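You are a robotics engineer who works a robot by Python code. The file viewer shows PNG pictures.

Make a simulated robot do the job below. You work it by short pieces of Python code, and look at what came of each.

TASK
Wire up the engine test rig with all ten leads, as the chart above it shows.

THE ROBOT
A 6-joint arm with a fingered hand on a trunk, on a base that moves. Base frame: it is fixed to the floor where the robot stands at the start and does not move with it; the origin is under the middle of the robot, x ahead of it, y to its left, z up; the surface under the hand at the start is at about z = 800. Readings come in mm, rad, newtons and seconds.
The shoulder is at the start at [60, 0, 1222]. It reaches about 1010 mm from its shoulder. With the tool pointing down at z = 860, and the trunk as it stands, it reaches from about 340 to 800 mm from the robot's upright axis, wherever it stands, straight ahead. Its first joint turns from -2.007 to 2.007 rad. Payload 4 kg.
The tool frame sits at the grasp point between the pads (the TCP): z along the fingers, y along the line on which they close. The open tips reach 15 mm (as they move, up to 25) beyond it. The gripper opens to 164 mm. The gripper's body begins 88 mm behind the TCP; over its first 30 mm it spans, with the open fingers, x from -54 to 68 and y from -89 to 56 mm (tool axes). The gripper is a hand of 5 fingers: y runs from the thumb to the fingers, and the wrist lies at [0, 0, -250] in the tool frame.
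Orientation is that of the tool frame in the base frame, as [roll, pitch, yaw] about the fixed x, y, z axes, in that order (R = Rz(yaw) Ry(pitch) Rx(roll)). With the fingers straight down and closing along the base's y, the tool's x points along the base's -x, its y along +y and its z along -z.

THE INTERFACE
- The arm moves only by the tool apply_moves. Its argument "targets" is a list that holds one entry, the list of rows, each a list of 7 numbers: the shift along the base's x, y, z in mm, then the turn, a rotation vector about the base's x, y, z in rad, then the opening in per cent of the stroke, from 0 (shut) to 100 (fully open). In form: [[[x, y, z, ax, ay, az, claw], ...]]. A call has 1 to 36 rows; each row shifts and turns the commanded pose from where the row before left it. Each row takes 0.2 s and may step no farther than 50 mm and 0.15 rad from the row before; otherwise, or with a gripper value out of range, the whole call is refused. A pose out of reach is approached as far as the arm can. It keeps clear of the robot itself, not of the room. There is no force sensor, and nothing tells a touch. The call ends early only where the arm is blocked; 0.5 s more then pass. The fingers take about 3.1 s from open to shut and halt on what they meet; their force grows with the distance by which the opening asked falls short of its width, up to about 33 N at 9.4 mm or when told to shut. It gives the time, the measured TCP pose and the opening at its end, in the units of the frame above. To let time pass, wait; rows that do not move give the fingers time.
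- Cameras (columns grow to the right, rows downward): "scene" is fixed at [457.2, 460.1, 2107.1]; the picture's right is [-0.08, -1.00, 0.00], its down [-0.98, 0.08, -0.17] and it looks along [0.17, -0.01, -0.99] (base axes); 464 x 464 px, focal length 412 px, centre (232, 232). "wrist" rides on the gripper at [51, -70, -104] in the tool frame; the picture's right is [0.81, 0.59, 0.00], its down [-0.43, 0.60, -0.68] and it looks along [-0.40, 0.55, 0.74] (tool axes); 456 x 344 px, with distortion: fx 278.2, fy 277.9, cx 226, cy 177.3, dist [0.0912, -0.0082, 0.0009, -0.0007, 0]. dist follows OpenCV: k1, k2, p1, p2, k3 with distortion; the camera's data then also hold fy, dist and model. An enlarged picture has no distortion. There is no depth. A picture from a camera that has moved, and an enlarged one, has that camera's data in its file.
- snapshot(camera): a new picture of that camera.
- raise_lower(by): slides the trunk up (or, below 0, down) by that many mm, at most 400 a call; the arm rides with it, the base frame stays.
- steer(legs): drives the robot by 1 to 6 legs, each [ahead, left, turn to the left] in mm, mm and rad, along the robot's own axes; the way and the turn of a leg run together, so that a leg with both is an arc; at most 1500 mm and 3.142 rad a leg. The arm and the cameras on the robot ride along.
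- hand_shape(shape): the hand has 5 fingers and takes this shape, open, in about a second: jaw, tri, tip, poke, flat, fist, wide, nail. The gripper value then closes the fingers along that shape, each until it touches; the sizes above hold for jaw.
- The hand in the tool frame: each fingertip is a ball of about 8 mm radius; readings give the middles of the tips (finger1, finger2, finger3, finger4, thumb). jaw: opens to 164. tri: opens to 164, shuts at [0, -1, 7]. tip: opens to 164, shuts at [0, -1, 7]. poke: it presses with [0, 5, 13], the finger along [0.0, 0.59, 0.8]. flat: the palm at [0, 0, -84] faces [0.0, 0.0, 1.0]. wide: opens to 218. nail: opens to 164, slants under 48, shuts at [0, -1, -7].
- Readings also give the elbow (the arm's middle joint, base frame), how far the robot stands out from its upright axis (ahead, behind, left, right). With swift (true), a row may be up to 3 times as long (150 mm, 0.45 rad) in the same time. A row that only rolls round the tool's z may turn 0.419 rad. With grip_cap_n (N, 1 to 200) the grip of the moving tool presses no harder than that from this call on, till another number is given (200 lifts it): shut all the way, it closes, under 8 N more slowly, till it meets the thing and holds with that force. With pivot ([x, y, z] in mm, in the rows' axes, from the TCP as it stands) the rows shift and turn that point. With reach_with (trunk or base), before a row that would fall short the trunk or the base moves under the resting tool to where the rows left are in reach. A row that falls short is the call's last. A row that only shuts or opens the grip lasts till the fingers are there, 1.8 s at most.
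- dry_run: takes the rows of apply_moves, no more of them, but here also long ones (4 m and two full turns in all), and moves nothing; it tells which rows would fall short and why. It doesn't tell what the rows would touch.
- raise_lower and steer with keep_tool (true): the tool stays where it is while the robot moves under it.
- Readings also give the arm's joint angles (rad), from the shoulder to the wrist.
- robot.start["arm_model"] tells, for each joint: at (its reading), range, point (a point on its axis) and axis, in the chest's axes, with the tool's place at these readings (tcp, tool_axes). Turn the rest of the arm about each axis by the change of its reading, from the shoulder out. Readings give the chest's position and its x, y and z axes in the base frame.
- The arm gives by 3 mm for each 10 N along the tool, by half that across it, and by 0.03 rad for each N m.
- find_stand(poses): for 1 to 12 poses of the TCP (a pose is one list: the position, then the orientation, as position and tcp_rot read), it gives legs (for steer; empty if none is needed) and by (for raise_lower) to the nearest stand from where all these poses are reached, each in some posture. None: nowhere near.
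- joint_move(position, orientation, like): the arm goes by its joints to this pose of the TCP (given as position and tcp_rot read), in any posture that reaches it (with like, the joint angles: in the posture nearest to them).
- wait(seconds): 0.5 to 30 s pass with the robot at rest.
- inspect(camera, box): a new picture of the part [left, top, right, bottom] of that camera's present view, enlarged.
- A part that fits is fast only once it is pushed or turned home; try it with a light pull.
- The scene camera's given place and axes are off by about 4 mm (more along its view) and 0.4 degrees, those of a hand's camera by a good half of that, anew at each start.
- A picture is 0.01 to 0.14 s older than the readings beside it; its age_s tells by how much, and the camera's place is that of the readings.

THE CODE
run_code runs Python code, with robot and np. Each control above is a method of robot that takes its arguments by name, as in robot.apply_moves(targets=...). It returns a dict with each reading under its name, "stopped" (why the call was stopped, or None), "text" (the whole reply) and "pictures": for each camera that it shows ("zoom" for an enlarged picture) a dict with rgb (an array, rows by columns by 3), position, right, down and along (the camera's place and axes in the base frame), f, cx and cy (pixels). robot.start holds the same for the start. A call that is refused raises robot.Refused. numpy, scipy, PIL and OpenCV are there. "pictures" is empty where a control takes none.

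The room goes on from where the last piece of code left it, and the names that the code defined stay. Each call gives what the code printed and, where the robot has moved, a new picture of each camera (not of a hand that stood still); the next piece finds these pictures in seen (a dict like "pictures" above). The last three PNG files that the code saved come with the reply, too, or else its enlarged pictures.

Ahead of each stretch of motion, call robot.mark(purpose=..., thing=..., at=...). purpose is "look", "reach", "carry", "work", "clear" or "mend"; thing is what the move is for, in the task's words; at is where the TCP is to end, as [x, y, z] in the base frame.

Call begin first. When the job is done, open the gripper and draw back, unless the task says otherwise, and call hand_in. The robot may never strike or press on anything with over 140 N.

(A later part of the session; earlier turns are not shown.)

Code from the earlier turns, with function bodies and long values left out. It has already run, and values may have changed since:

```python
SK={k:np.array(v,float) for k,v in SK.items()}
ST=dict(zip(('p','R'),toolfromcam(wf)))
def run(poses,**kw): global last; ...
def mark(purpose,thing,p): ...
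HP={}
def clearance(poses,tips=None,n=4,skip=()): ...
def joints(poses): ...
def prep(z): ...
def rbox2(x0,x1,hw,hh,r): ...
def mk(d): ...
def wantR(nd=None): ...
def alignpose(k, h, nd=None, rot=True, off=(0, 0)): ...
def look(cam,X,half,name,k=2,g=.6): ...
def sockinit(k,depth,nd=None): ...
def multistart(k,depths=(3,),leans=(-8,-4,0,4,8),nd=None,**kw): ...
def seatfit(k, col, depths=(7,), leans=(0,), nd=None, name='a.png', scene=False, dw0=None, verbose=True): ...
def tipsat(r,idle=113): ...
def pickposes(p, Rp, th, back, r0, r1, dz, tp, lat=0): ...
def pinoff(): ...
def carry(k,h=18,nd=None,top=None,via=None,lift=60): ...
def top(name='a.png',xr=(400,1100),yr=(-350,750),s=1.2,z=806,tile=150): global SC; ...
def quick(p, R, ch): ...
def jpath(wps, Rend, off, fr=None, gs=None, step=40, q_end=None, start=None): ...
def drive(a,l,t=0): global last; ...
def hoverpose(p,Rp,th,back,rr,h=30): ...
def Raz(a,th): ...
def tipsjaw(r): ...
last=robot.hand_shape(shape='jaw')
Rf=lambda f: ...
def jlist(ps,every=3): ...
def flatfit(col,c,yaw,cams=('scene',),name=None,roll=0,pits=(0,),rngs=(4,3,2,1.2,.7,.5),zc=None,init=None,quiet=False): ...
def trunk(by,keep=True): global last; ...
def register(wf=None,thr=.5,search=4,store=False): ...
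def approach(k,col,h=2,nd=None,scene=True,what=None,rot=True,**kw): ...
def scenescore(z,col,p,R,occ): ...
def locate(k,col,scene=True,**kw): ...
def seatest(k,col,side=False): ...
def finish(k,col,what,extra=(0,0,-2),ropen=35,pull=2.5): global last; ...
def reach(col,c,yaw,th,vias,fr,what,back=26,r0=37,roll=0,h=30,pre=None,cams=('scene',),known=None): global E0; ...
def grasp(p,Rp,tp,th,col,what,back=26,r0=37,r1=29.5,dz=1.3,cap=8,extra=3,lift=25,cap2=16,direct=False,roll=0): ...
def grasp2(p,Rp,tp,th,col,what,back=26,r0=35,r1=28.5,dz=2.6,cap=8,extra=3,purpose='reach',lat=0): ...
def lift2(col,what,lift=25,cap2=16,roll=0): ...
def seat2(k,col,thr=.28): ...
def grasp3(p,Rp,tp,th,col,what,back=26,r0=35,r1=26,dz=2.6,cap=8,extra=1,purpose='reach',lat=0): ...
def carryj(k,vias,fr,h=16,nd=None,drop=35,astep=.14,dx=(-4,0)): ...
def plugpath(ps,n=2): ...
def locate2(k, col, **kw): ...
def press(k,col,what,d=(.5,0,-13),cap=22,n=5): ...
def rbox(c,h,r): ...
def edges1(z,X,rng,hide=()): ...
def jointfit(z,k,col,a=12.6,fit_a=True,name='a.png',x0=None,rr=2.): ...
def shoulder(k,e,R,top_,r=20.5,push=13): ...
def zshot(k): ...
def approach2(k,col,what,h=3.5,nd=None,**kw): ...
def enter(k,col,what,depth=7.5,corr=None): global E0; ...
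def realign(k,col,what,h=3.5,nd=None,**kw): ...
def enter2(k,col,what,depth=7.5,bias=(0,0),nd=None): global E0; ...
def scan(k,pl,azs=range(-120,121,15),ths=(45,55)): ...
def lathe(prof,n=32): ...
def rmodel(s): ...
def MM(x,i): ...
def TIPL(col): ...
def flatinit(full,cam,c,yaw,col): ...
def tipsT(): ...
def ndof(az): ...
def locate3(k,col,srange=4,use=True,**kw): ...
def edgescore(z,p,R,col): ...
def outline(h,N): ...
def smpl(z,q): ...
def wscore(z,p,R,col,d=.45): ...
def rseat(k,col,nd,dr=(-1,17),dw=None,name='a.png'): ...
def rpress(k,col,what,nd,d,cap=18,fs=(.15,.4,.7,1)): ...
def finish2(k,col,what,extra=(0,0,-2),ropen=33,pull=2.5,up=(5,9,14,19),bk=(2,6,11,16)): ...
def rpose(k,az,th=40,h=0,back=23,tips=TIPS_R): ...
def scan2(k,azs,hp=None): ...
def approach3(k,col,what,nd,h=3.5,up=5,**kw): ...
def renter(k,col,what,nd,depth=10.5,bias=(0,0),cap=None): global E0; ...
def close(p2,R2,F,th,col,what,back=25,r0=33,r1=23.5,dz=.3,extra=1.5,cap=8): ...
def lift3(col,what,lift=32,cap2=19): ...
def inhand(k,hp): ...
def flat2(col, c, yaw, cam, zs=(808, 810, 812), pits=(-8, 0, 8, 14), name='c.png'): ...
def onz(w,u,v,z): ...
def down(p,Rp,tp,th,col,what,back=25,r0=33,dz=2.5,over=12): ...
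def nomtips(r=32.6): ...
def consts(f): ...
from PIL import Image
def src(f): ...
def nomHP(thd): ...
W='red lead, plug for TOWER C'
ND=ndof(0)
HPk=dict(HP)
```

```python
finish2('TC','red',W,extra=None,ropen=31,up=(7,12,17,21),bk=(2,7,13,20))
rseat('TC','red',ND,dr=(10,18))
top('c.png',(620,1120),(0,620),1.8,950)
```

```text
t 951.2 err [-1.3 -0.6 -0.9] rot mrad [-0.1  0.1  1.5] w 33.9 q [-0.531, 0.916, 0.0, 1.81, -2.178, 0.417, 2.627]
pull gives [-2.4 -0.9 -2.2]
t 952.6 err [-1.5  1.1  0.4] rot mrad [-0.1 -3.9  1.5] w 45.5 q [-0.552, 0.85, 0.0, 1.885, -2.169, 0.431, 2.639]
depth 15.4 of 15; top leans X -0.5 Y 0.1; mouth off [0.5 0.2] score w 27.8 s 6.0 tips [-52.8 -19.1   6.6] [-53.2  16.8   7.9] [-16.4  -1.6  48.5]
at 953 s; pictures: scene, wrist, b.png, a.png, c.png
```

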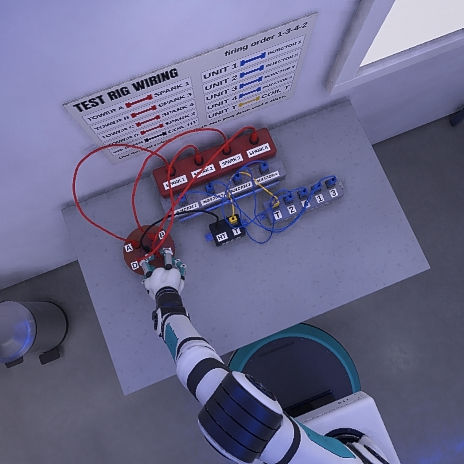

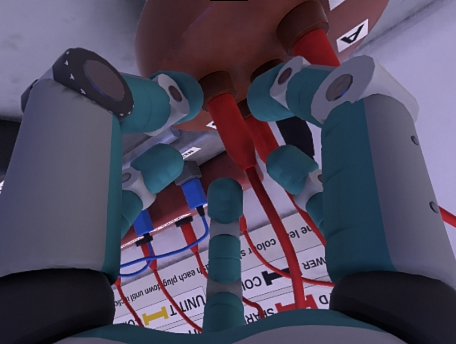

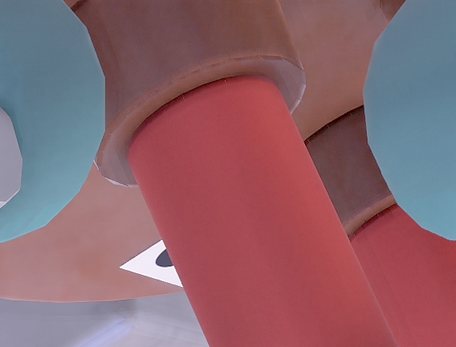

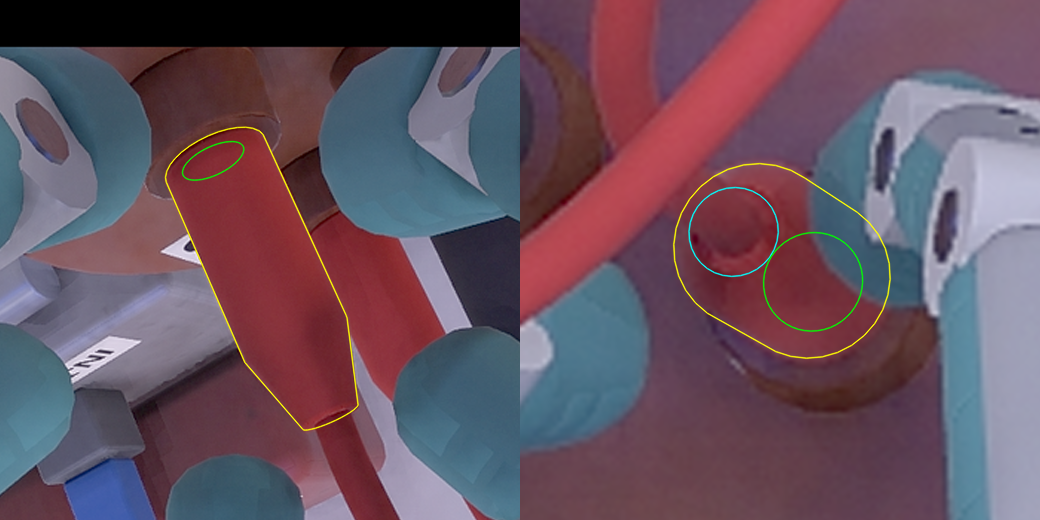

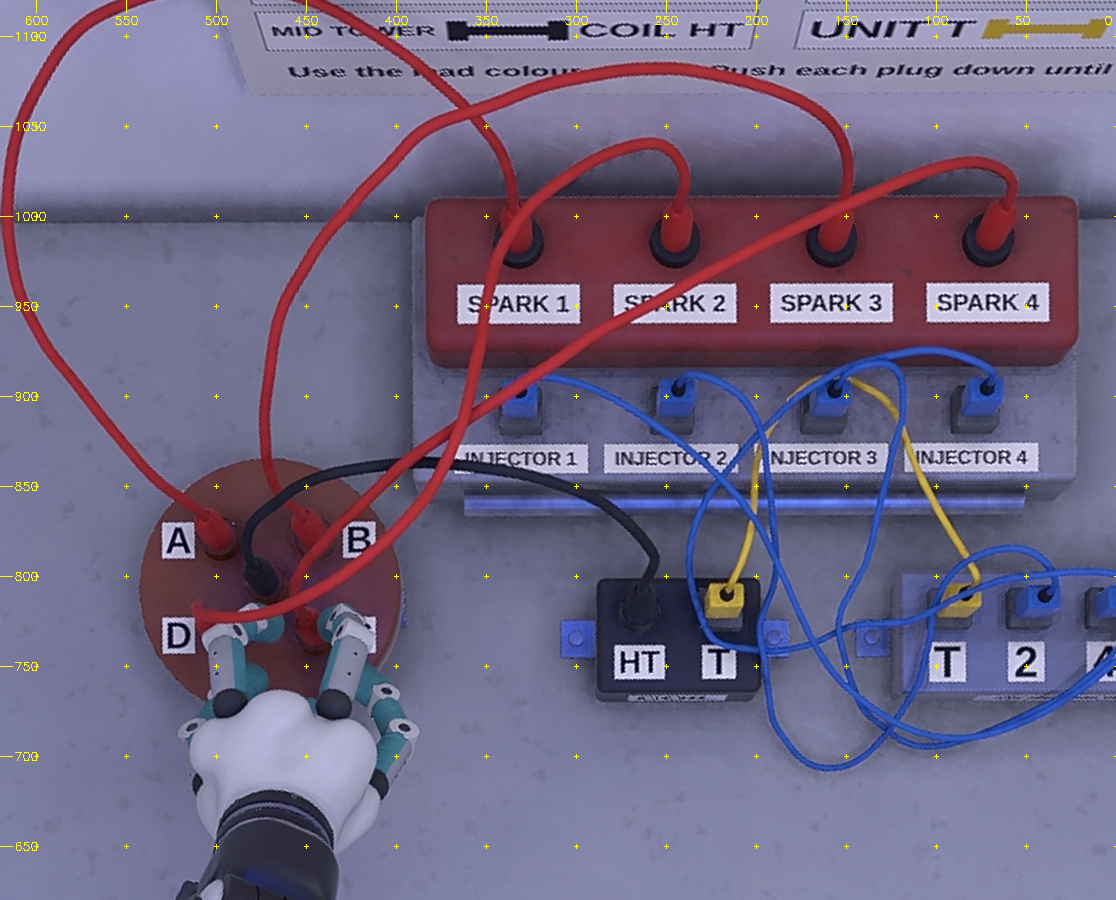

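```python
p0=ST['p'].copy(); R0=ST['R'].copy(); g0=ST['g']
ps=[(p0+np.array(d,float),R0,g) for d,g in [((-10,0,5),g0),((-30,0,15),g0),((-58,0,27),g0+5),((-90,0,40),50),((-122,0,52),70),((-148,0,62),88),((-164,0,68),100),((-170,0,70),100)]]
print(joints(ps),clearance(ps[:3],tips=tipsjaw(33)),clearance(ps[3:],tips=tipsjaw(90)))
jlist(ps,2)
```

```text
{'err': np.float64(0.0), 'margin': np.float64(0.2), 'j6min': np.float64(0.44), 'dq': np.float64(0.09), 'end': [-0.8, 0.49, 0.0, 2.36, -2.04, 0.56, 2.76]} [('plugTC', (14.0, 'f3', 0)), ('cap', (25.8, 'f5', 0)), ('plugTD', (28.1, 'f2', 0)), ('plugTM', (31.1, 'f2', 0))] [('plugTD', (86.6, 'f2', 0)), ('table', (87.5, 'f5', 0)), ('plugTC', (99.5, 'f3', 0)), ('plugTM', (104.3, 'f2', 0))]
0 [-0.56, 0.83, 1.91, -2.16, 0.44, 2.64] 0.0
2 [-0.62, 0.72, 2.06, -2.16, 0.48, 2.7] 0.0
4 [-0.71, 0.59, 2.24, -2.11, 0.53, 2.75] 0.0
6 [-0.79, 0.5, 2.35, -2.05, 0.56, 2.75] 0.0
at 953 s; pictures: none, as the robot has not moved
```

```python
mark('clear',W,ps[-1][0]); r=run(ps,grip_cap_n=20)
look('scene',np.array([810,480,900.]),85,'a.png')
look('scene',np.array([965,197,920.]),175,'b.png')
look('scene',np.array([800,65,880.]),230,'c.png')
```

```text
t 954.7 err [-2.4  1.4  1.8] rot mrad [-0.1 -3.9  1.5] w 96.5 q [-0.805, 0.483, 0.0, 2.367, -2.032, 0.564, 2.752]
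at 956 s; pictures: scene, wrist, a.png, b.png, c.png
```

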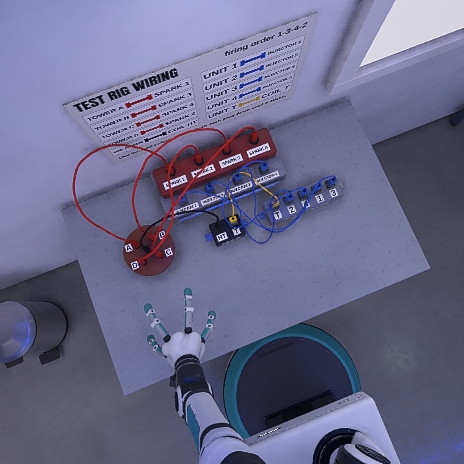

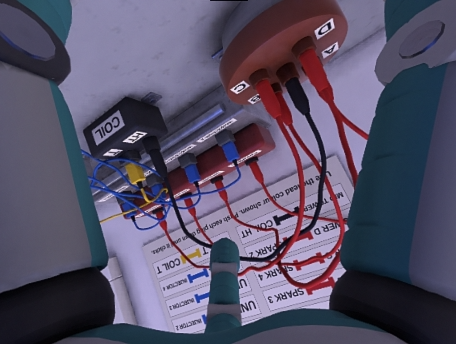

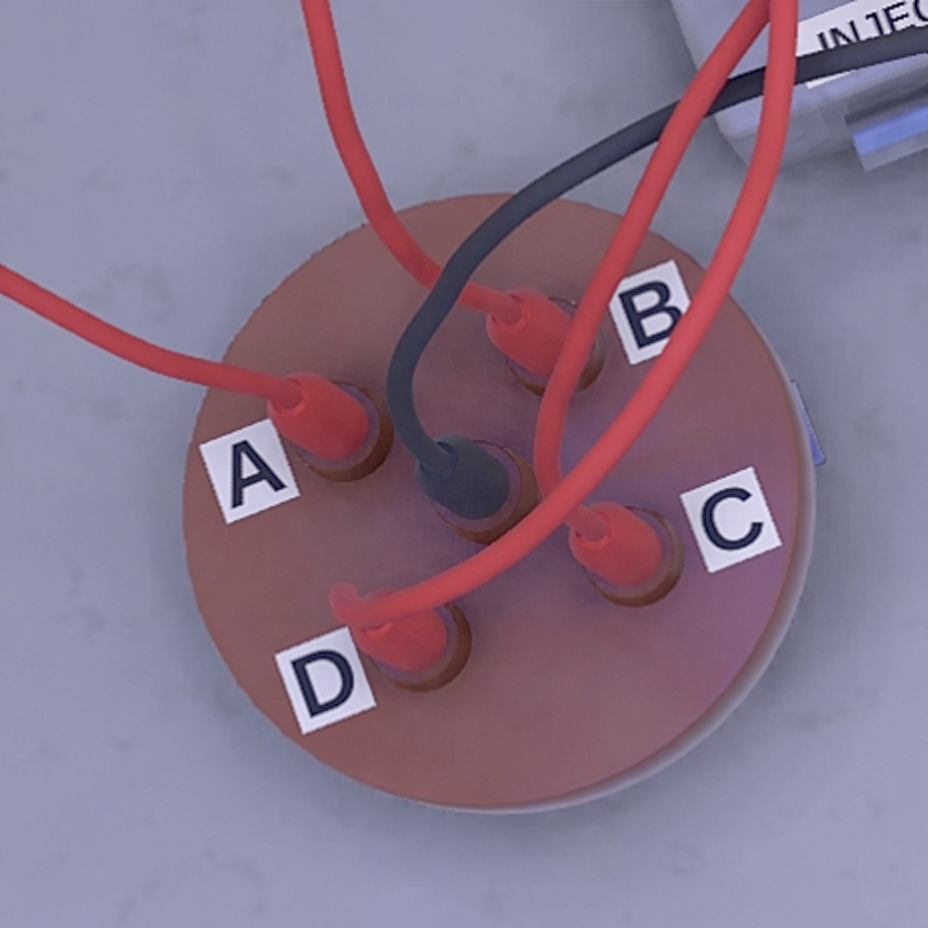

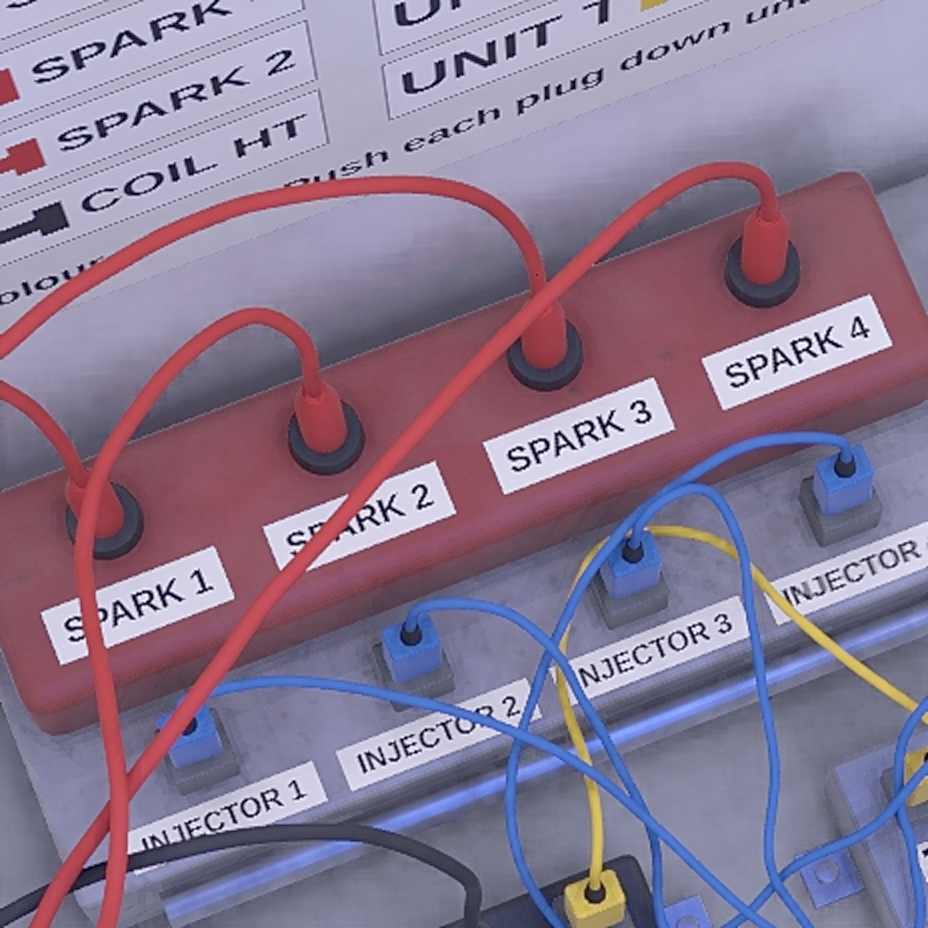

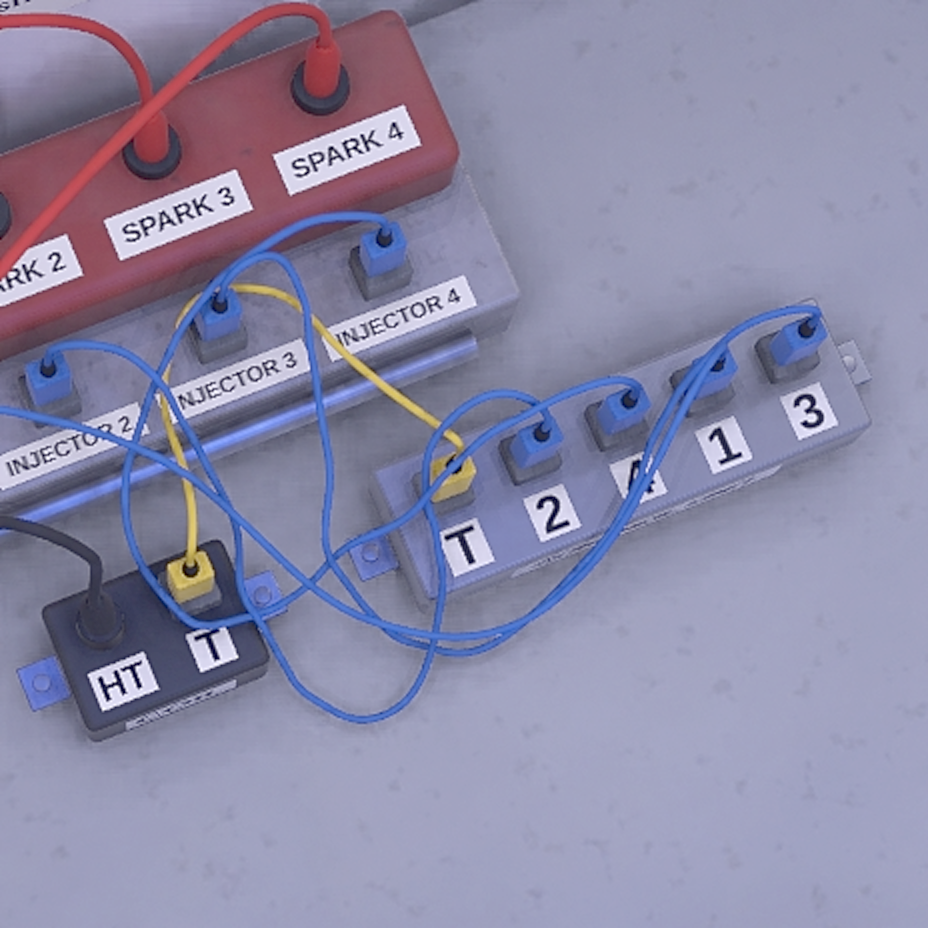

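```python
import cv2
def tile(cam,keys,half,name,dz=10):
    ims=[]
    for k in keys:
        look(cam,np.array(SK[k],float)+np.array([0,0,dz]),half,'t.png',1,0.55)
        im=np.array(Image.open('t.png').convert('RGB'))
        if cam=='wrist': im=im[::-1,::-1].copy()
        im=cv2.resize(im,(400,int(400*im.shape[0]/im.shape[1])),interpolation=cv2.INTER_CUBIC)
        cv2.putText(im,k,(8,28),0,1,(255,255,0),2); ims.append(im)
    while len(ims)%4: ims.append(np.zeros_like(ims[0]))
    Image.fromarray(np.vstack([np.hstack(ims[i:i+4]) for i in range(0,len(ims),4)])).save(name)
import os
tile('wrist',['S1','S2','S3','S4','I1','I2','HT','CT','TC','TD','TM','TB'],32,'a.png')
tile('scene',['S1','S2','S3','S4','I1','I2','I3','I4','U1','U2','U3','U4','UT','CT','HT','TA'],26,'b.png',dz=15)
os.remove('t.png')
look('scene',np.array([1057,230,1150.]),330,'c.png')
```

```text
at 956 s; pictures: a.png, b.png, c.png
```

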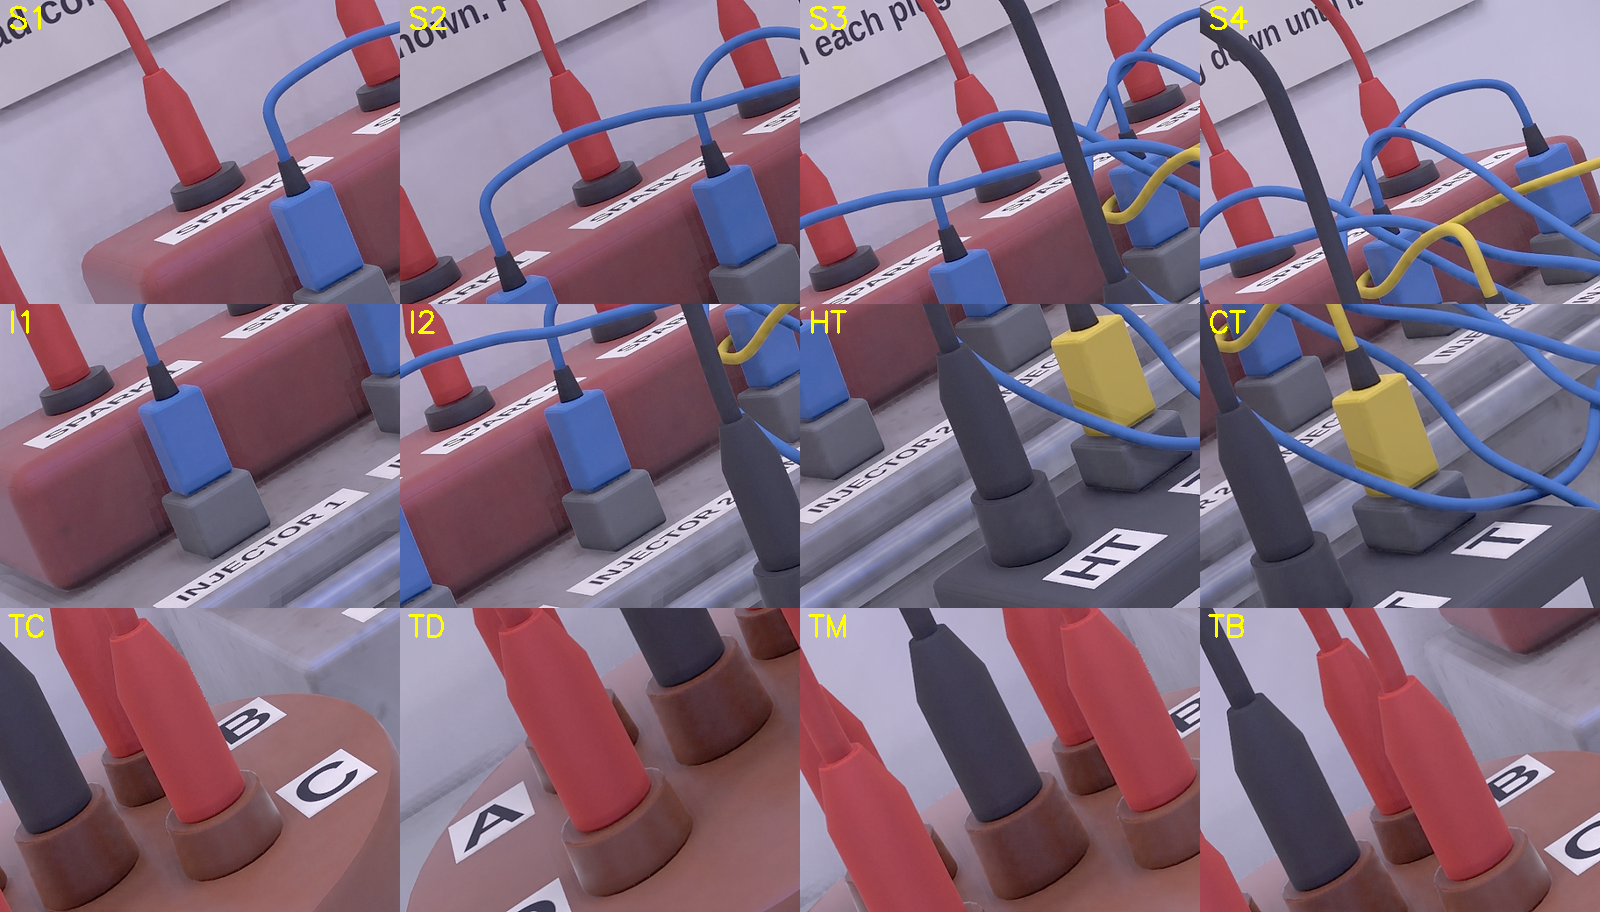

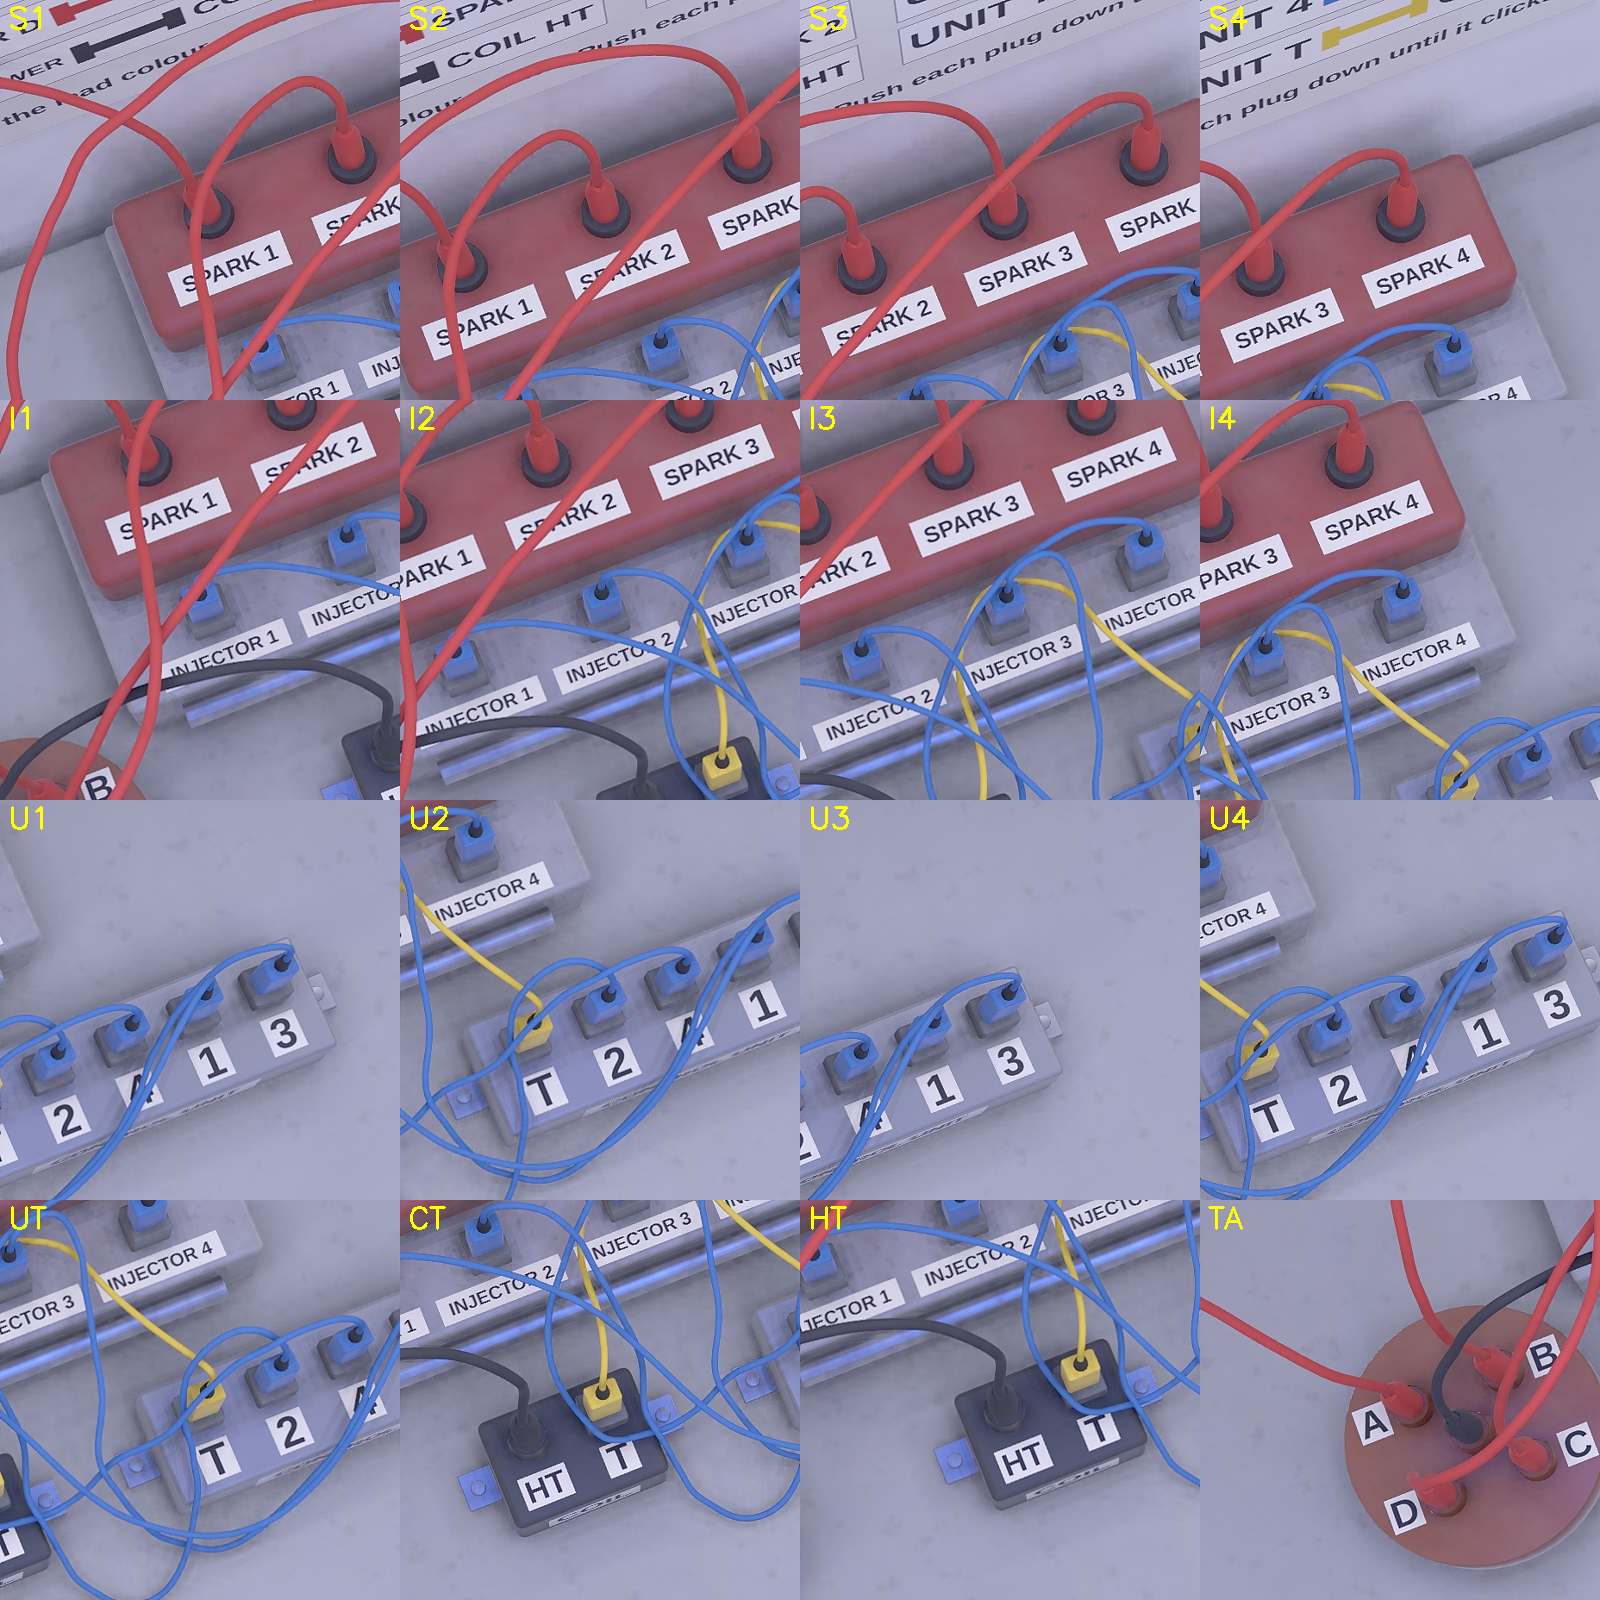

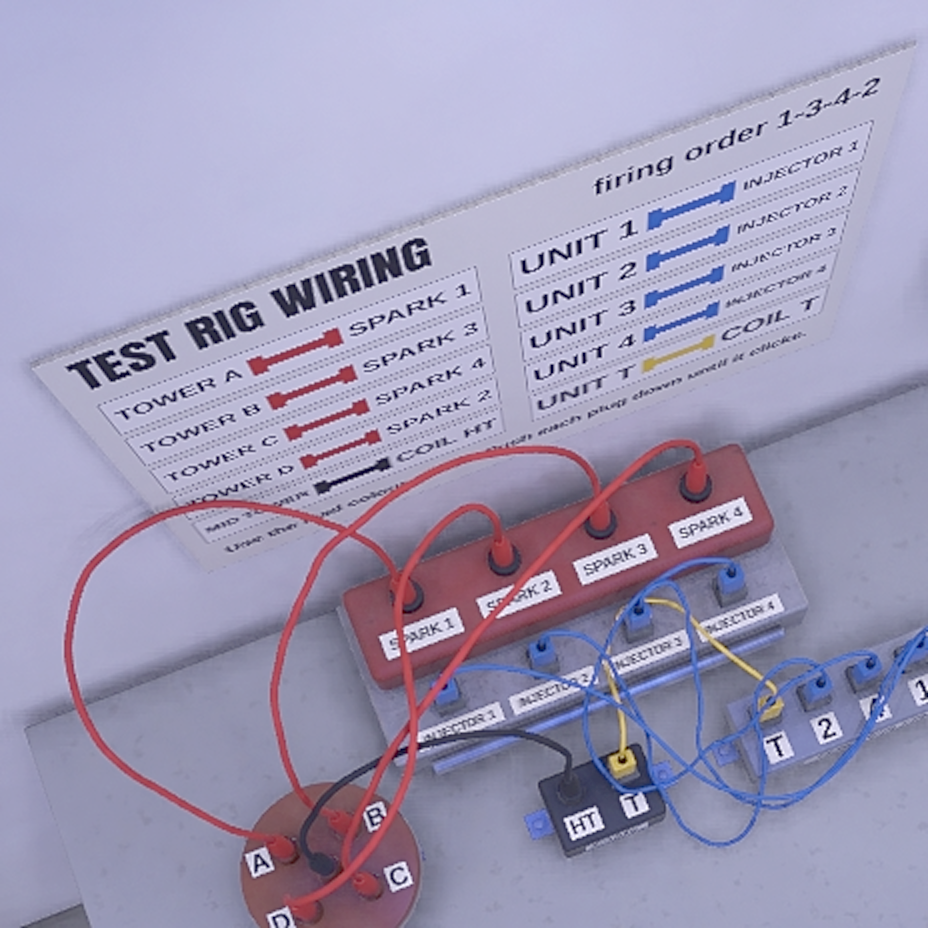

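```python
look('wrist',np.array(SK['S2'],float)+np.array([0,0,15]),45,'a.png',2,0.55)
look('scene',np.array(SK['S2'],float)+np.array([0,0,15]),45,'b.png',2,0.6)
print(last['gripper_width'],last['fingertips'])
```

```text
96.5 [[53.5, -18.4, 6.9], [33.0, 45.2, 6.6], [-32.7, 45.1, 6.9], [-53.4, -17.8, 7.0], [-0.4, -57.3, 6.7]]
at 956 s; pictures: a.png, b.png
```

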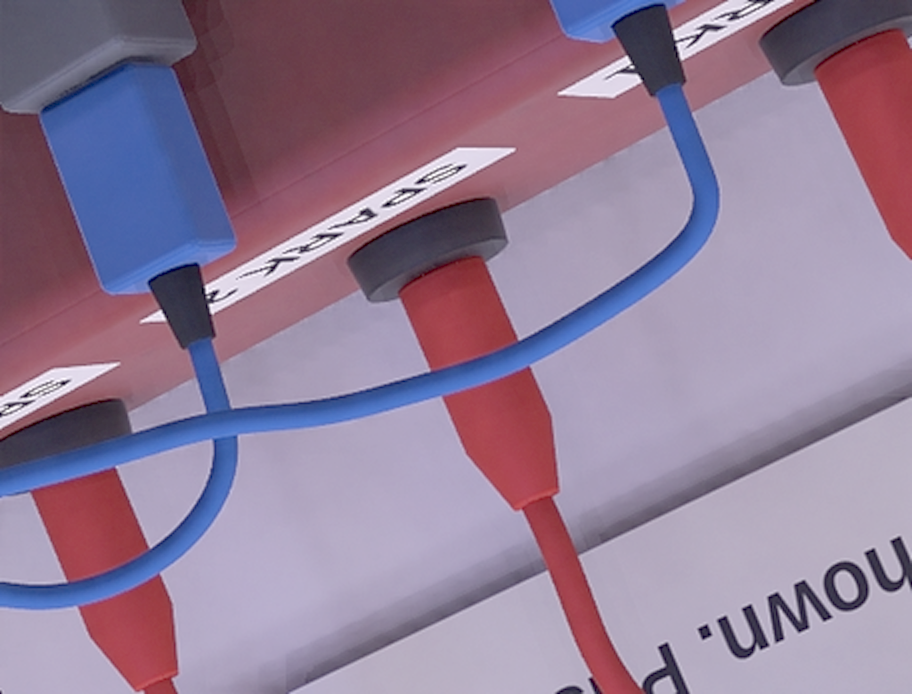

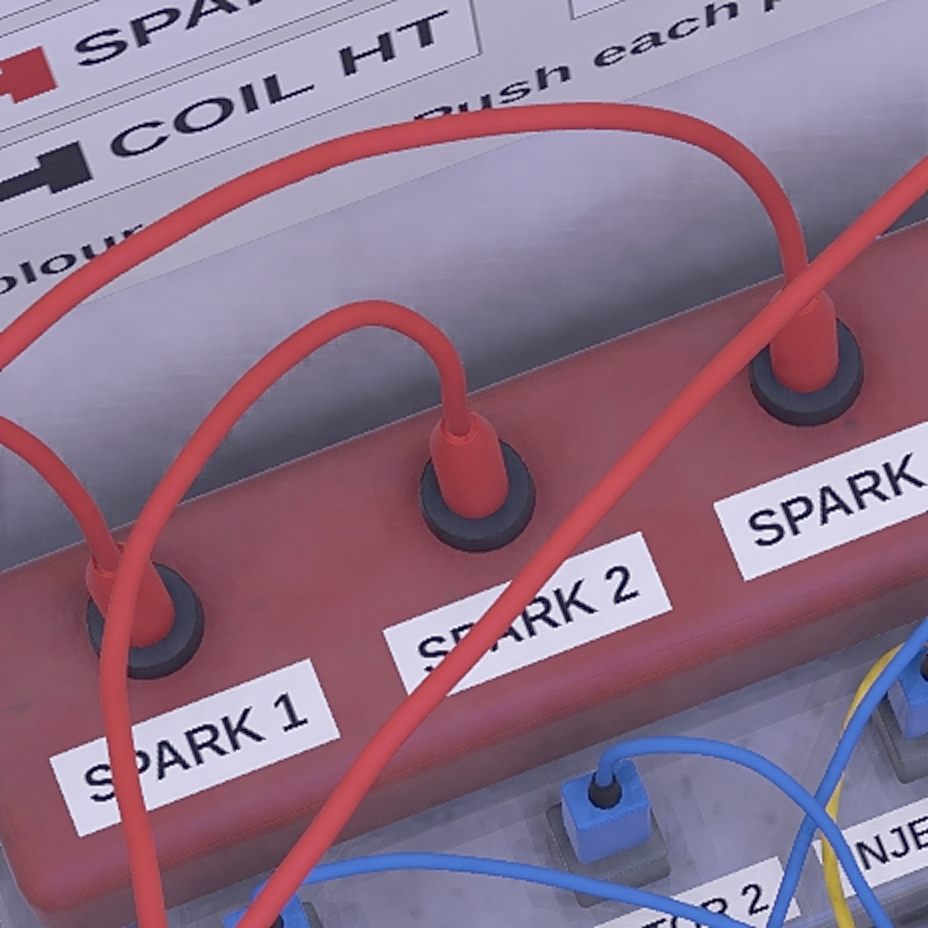

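Request:
hand_in()

```text
Handed in.
```

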